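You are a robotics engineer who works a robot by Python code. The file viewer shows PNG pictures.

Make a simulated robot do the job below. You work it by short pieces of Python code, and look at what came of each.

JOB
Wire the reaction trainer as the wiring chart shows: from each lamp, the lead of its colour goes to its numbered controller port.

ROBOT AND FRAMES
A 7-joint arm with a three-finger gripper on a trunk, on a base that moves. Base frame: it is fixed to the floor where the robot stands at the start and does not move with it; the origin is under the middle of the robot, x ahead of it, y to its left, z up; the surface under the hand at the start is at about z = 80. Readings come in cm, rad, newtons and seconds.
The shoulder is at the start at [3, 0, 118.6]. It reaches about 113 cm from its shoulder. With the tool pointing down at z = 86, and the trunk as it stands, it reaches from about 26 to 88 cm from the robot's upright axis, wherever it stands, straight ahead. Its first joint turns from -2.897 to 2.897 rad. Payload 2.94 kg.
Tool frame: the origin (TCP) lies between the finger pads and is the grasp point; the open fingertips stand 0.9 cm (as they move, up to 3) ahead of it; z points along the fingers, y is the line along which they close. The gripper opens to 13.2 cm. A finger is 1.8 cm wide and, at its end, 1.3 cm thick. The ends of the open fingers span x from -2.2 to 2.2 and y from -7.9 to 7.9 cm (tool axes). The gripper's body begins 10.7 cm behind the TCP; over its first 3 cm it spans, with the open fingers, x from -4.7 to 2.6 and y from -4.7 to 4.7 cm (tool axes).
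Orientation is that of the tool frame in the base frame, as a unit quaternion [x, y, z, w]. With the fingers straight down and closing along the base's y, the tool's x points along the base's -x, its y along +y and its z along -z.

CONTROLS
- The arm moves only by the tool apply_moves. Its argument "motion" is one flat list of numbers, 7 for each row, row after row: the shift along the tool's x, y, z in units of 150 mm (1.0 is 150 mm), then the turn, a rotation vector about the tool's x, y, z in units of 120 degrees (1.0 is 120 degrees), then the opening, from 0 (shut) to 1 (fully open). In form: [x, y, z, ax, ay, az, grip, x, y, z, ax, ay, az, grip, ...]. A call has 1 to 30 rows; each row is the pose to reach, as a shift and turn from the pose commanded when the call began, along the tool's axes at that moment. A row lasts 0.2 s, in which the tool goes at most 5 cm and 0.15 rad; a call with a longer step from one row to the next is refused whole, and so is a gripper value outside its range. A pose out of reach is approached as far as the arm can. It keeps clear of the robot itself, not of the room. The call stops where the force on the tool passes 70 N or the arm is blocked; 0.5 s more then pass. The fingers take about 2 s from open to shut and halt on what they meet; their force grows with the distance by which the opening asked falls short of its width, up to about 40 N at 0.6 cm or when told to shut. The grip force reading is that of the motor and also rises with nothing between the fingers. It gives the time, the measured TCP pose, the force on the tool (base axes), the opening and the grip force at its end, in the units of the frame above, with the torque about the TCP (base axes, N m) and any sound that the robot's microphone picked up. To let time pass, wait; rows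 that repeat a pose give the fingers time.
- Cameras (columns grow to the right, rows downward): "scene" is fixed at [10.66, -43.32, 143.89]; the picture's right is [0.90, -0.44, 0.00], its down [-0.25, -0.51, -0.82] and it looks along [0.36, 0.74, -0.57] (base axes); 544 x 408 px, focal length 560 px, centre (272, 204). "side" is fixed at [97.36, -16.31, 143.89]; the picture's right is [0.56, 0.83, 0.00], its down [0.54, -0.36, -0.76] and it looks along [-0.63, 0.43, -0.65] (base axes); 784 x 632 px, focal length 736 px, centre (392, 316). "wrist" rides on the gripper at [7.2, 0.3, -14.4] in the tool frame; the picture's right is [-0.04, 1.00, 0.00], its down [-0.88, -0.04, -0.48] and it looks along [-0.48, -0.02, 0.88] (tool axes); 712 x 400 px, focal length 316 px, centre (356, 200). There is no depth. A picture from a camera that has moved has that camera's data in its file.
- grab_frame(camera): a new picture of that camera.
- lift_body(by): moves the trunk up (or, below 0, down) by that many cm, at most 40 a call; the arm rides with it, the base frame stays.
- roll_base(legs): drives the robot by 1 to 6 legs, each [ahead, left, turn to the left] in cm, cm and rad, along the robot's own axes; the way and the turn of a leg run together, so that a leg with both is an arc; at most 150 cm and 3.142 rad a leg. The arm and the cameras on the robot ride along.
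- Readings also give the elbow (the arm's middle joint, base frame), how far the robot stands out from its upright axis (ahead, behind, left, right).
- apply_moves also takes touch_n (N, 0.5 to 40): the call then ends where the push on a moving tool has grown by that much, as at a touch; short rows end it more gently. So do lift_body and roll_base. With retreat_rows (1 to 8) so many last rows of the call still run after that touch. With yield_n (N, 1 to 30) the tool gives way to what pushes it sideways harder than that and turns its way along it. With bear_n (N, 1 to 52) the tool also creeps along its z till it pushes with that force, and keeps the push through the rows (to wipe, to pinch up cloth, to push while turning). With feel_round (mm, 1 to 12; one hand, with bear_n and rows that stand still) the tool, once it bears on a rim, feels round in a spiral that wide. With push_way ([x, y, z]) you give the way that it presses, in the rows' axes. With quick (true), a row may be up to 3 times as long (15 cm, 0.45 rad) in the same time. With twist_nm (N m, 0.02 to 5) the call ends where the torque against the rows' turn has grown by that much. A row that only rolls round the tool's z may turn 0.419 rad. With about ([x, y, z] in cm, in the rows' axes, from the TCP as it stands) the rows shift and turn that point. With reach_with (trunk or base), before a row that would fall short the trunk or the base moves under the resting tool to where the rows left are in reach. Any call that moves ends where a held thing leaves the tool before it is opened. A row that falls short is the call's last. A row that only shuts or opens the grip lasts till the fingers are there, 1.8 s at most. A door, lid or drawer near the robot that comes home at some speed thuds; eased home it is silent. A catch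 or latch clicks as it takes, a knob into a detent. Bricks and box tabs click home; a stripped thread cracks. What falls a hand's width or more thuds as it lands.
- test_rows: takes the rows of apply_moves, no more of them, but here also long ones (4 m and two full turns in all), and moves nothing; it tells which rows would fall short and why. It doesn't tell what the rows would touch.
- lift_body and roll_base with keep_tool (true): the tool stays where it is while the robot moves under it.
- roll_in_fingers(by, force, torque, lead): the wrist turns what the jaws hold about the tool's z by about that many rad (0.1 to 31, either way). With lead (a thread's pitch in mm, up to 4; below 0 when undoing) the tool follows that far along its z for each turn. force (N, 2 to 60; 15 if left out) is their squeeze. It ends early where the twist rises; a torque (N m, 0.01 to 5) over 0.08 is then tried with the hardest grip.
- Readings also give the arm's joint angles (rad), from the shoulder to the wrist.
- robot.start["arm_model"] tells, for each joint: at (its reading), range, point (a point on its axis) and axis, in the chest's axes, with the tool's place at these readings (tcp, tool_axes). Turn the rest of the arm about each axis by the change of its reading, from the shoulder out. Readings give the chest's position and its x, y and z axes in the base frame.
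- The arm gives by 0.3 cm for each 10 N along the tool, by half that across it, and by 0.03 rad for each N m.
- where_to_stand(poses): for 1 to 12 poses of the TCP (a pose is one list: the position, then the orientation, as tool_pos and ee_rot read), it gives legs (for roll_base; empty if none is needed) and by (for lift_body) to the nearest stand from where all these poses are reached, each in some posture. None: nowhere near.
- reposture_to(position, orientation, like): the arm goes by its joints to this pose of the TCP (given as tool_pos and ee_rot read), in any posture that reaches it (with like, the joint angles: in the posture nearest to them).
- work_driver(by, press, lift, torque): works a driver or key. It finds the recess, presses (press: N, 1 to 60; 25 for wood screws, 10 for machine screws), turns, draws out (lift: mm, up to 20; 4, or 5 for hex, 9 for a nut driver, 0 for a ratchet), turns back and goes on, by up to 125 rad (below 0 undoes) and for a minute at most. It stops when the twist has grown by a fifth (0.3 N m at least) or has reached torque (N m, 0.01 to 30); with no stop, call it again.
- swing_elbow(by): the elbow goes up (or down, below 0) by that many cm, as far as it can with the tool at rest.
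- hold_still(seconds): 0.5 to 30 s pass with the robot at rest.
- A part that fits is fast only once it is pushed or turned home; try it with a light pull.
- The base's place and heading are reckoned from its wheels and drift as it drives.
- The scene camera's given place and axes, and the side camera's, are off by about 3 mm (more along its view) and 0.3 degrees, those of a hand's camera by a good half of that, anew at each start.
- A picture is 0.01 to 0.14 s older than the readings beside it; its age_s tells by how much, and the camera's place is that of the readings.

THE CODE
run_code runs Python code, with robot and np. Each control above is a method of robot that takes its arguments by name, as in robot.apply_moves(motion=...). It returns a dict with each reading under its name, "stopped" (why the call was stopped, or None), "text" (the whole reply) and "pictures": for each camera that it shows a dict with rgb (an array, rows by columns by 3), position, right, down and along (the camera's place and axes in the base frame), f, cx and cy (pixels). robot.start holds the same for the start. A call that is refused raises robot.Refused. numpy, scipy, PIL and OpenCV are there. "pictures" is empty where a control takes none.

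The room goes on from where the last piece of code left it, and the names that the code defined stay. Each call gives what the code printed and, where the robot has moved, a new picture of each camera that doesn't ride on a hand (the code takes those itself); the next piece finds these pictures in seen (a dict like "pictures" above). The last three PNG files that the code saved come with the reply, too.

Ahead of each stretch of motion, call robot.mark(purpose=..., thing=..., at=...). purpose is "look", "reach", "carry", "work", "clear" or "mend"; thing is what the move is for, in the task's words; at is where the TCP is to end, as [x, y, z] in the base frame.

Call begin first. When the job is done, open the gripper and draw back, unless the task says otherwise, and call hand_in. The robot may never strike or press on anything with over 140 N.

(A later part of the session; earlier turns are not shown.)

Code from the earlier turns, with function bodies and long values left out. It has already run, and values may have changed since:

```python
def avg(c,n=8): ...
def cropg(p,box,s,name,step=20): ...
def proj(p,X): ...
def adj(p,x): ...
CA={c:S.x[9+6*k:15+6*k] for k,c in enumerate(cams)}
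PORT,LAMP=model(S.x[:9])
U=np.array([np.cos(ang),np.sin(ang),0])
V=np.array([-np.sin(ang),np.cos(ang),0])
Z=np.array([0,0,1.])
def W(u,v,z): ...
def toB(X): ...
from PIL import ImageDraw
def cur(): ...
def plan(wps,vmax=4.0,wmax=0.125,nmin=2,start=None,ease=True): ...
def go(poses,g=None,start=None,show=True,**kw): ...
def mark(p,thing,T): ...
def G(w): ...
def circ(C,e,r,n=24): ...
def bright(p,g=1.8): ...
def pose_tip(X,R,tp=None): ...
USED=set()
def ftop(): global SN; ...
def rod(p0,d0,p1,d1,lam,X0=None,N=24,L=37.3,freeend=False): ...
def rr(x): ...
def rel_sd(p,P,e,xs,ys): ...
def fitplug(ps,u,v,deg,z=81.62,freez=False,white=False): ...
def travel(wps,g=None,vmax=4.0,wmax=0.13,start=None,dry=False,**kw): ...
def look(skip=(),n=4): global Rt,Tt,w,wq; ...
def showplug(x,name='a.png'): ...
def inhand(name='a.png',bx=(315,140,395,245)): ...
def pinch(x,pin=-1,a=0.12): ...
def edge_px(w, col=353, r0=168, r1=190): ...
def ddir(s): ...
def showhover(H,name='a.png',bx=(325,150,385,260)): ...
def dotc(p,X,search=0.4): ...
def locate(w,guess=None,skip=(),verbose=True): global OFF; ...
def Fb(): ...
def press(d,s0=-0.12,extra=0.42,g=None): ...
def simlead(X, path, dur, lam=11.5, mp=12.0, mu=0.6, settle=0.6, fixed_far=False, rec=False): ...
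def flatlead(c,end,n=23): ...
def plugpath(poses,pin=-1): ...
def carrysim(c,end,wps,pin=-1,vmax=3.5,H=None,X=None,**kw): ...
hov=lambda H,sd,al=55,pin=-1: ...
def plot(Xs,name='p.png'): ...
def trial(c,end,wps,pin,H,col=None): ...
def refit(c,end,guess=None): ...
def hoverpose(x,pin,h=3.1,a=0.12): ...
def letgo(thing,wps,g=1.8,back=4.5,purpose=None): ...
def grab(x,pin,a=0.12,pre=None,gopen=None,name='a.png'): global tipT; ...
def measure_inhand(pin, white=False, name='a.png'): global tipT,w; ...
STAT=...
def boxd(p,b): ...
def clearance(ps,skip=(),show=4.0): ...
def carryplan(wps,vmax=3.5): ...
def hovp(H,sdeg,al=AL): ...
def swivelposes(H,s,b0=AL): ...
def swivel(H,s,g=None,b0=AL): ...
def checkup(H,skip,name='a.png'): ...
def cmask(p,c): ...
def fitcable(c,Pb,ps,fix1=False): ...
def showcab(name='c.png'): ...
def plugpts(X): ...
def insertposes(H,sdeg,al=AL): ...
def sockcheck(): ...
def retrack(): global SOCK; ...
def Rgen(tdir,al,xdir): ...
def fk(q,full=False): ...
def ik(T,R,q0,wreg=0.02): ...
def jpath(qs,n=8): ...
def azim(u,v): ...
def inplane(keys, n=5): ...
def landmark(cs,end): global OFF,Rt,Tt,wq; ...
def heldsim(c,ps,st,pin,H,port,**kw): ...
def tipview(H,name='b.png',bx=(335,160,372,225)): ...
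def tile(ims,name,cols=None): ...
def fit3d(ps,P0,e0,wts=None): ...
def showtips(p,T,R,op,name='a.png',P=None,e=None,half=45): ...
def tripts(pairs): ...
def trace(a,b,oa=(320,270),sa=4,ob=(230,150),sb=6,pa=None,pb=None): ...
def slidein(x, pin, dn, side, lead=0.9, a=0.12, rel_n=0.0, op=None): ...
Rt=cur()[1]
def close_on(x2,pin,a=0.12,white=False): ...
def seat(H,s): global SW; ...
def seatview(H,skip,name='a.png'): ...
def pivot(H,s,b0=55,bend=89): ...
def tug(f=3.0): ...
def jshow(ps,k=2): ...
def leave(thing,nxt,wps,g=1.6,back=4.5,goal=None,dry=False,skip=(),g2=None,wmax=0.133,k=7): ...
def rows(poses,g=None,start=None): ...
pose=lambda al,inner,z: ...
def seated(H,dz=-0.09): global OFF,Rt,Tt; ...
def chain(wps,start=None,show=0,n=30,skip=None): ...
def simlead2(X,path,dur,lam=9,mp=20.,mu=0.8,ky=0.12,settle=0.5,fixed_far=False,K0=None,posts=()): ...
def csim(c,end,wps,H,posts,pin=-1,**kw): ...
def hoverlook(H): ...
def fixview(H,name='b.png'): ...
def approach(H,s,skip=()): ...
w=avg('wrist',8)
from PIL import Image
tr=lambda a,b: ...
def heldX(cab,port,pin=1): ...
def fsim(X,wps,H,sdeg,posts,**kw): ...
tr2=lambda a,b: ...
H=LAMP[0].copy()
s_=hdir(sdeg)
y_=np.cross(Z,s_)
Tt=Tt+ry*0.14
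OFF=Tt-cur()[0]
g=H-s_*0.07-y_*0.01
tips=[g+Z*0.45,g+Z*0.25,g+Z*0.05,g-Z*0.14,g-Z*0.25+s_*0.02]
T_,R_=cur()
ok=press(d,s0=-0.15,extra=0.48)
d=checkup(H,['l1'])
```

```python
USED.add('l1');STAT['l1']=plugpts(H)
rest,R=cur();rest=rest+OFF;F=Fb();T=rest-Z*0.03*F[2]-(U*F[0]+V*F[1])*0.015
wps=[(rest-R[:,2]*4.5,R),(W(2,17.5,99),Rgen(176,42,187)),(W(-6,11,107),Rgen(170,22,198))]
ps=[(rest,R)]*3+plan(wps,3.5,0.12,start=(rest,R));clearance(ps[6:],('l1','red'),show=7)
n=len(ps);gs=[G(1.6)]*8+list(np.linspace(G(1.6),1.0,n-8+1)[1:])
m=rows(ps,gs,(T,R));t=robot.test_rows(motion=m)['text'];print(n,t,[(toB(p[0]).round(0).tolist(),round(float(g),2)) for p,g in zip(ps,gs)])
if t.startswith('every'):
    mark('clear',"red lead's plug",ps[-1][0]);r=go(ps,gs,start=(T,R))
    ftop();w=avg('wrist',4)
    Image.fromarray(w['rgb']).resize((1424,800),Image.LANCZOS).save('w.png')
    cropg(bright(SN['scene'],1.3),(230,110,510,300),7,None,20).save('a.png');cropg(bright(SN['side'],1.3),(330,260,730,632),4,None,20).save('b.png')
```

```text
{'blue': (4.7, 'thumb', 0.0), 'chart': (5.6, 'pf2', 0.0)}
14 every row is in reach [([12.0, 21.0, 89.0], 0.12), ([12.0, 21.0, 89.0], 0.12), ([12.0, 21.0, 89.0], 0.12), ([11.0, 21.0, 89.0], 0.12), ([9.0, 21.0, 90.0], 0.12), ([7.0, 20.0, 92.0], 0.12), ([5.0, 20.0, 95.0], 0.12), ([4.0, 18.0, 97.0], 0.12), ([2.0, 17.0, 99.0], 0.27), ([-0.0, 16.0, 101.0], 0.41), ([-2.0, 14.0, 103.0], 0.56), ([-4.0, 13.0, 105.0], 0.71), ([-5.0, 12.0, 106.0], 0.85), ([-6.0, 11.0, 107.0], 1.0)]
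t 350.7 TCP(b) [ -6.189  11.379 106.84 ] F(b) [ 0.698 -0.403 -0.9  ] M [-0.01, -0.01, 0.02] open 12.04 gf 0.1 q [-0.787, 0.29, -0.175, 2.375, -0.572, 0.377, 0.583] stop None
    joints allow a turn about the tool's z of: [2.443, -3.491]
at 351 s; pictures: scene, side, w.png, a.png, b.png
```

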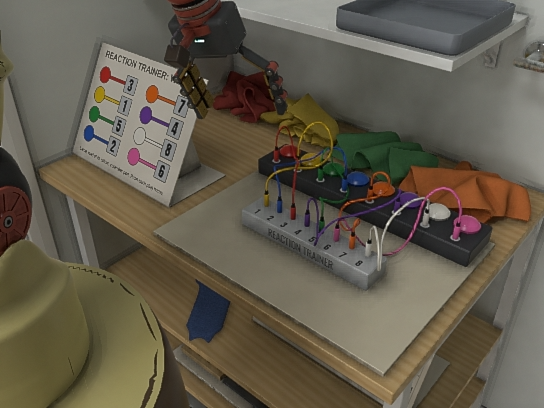

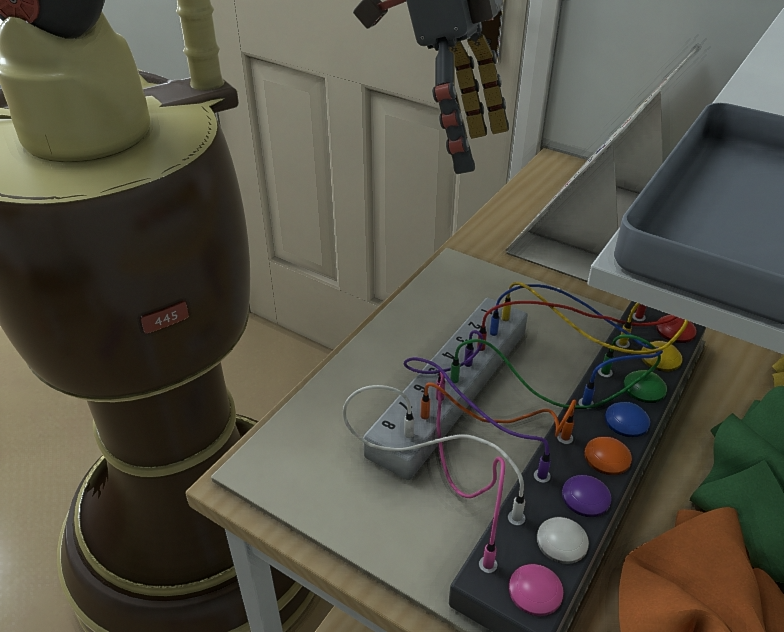

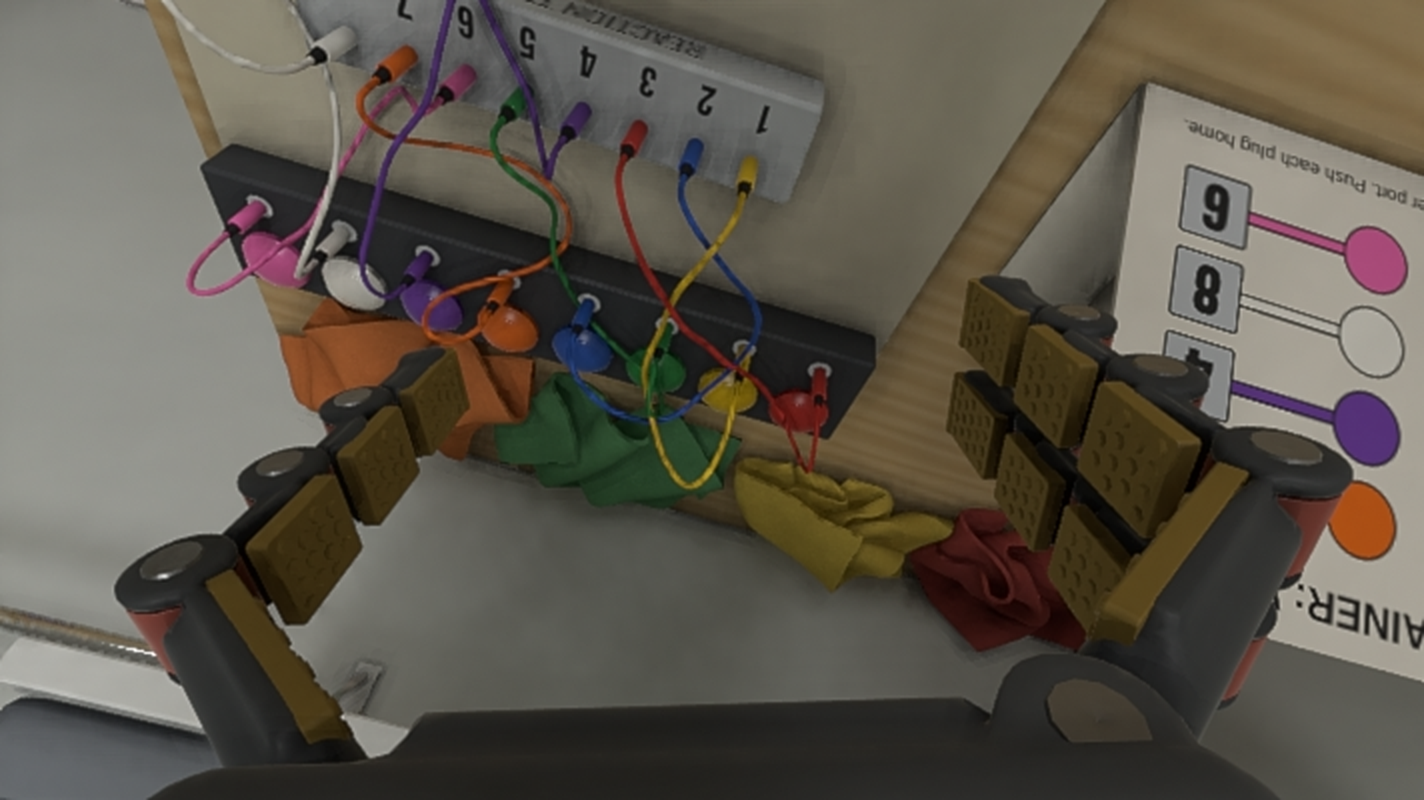

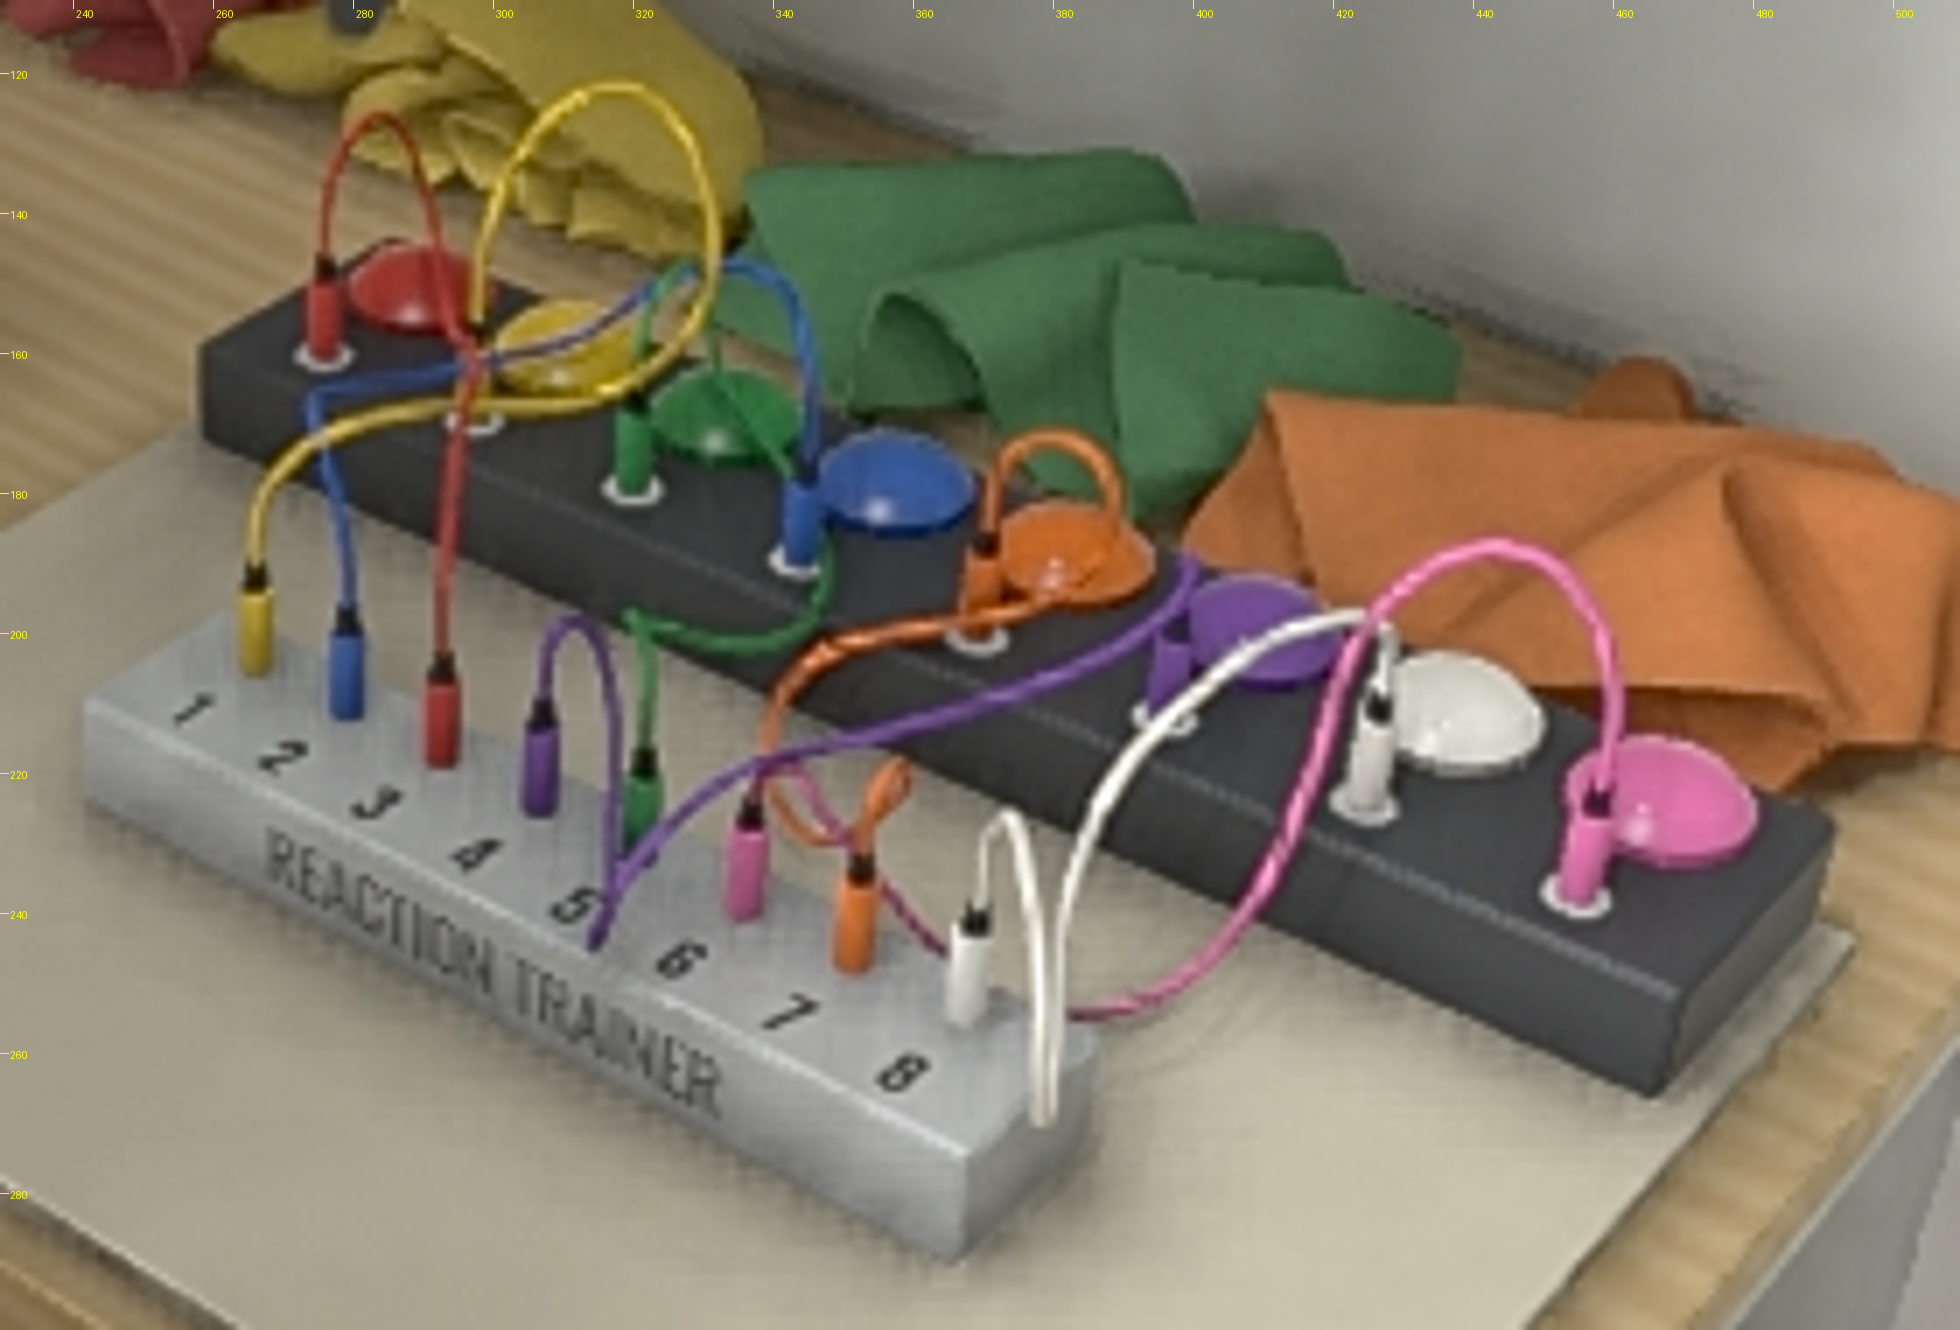

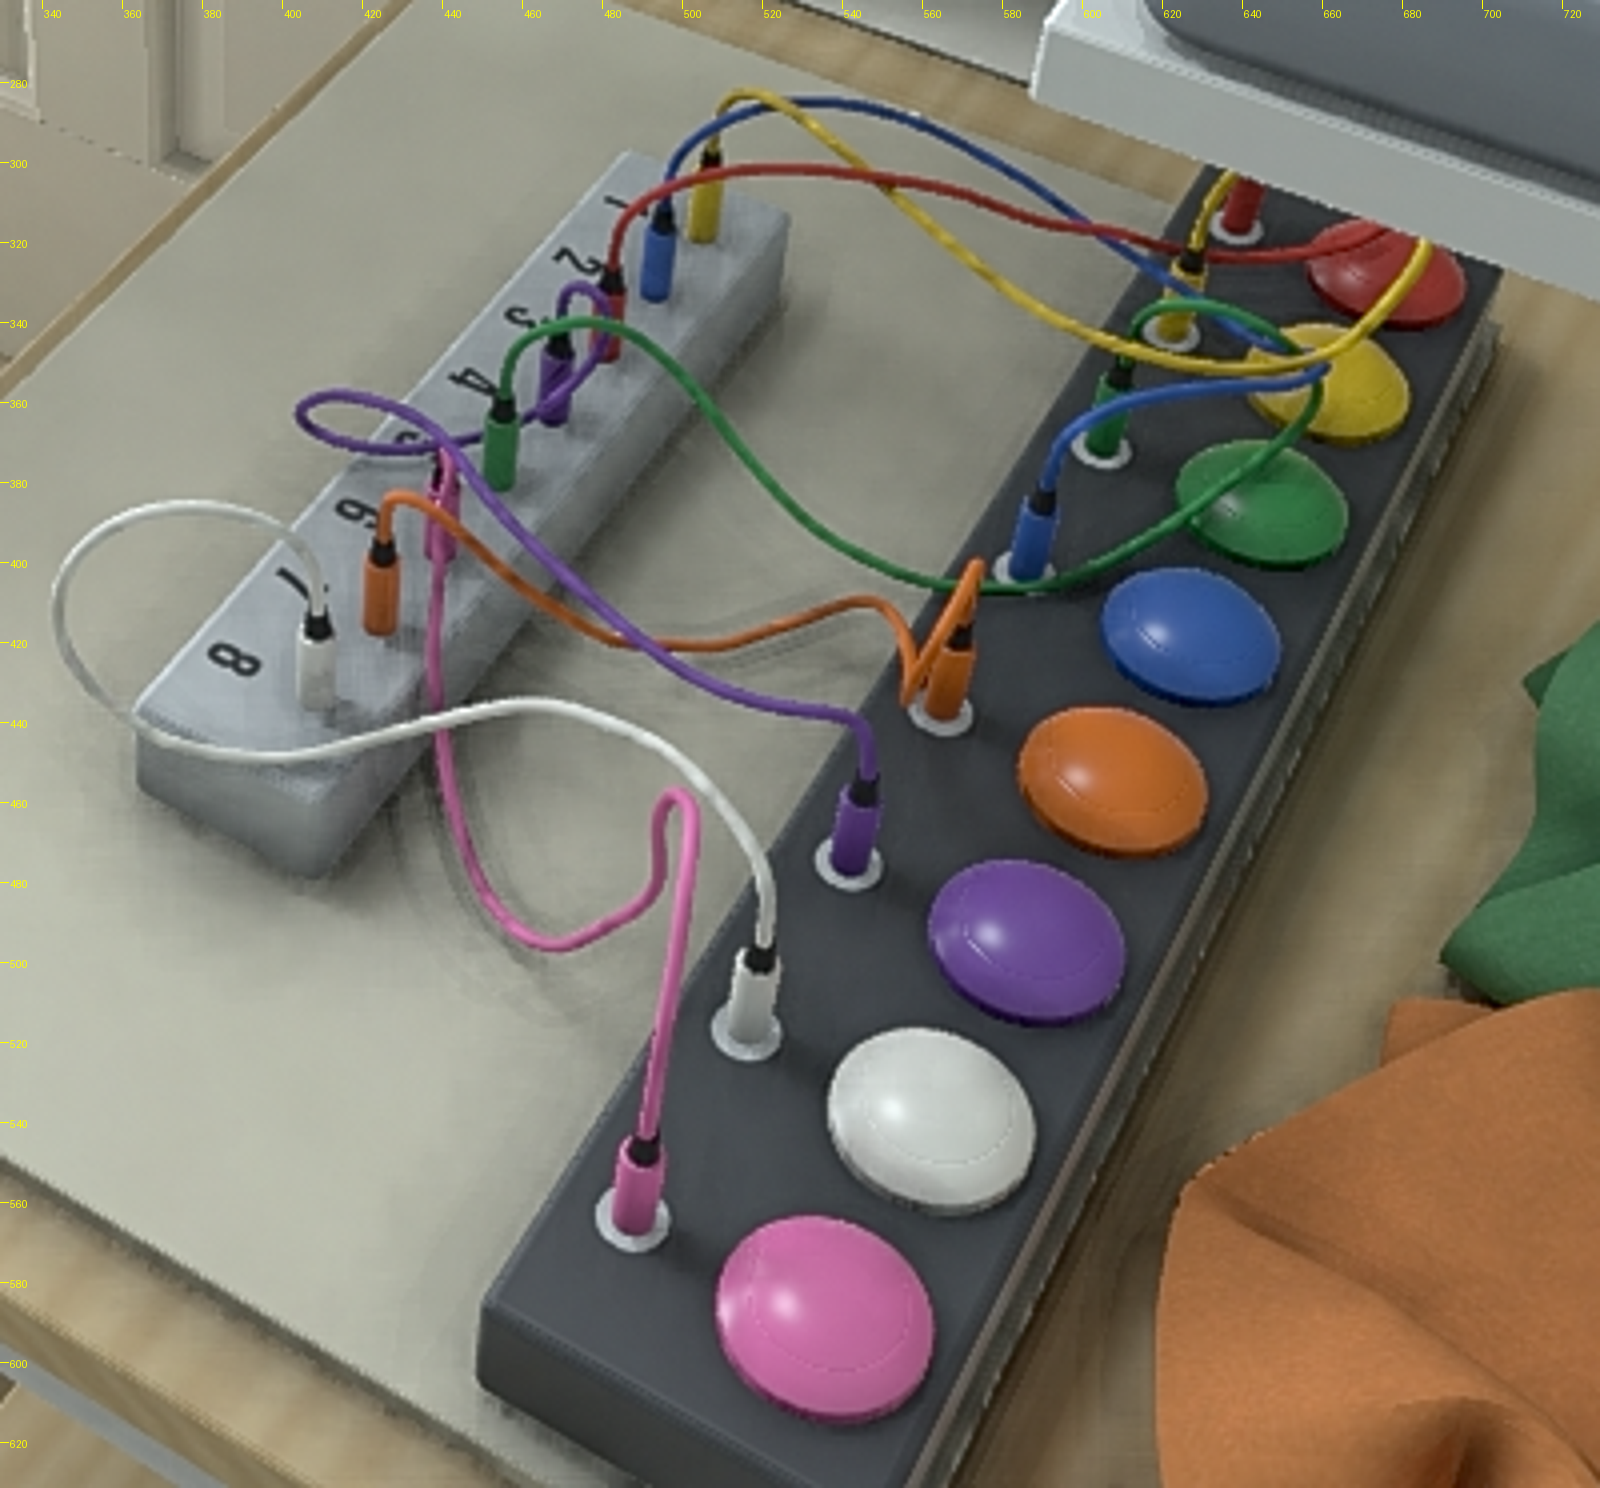

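```python
ims=[]
for c in('scene','side'):
    p=adj(avg(c,10),CA[c])
    for A in(PORT,LAMP):
        for X in A:
            uv=proj(p,X+Z*1.6);h=12 if c=='scene' else 17;s=10 if c=='scene' else 7
            bx=(int(uv[0]-h),int(uv[1]-h),int(uv[0]+h),int(uv[1]+h));im=Image.fromarray(np.clip(p['f32']*1.4,0,255).astype('uint8')).crop(bx).resize((2*h*s,2*h*s),Image.BICUBIC);dd=ImageDraw.Draw(im)
            for z in(0.03,2.67):
                q=[tuple(a) for a in (proj(p,circ(X+Z*z,Z,0.5))+.5-np.array(bx[:2]))*s];dd.line(q+q[:1],fill='cyan')
            ims.append(im)
tile(ims,'a.png',cols=8)
s0=robot.start['pictures']['scene']['rgb'];s1=avg('scene',3)['rgb']
tile([Image.fromarray(s0).resize((980,735),Image.LANCZOS),Image.fromarray(s1).resize((980,735),Image.LANCZOS)],'b.png')
```

```text
at 351 s; pictures: a.png, b.png
```

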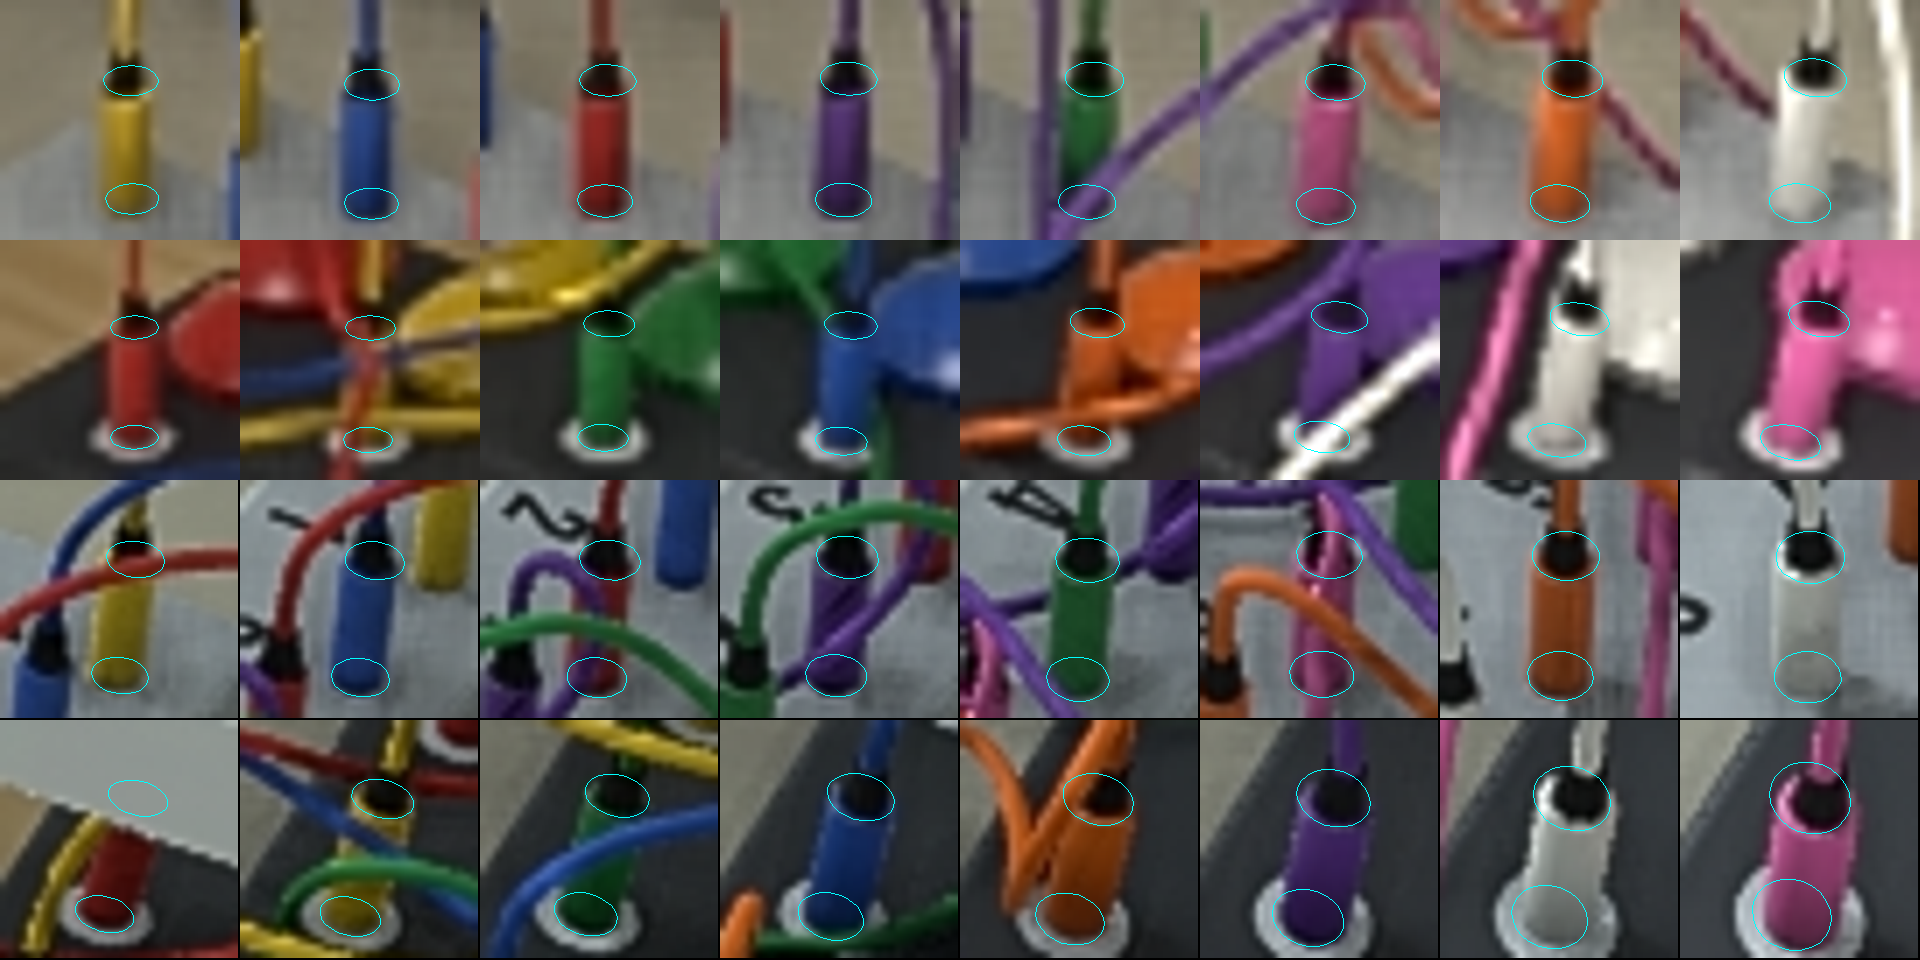

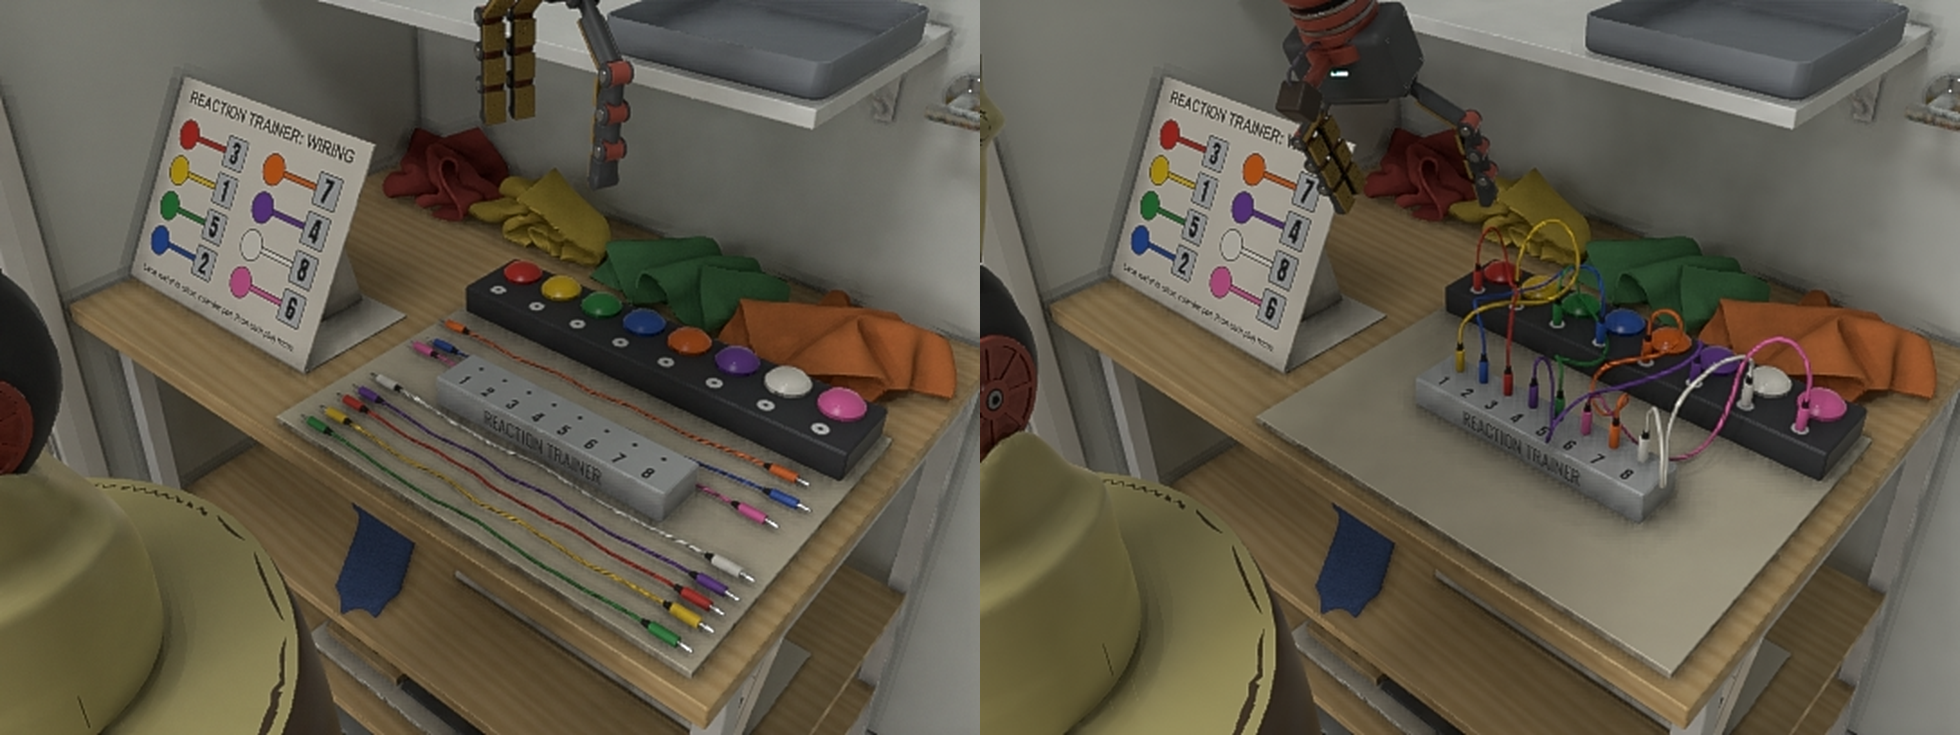

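Request:
hand_in()

```text
Handed in.
```

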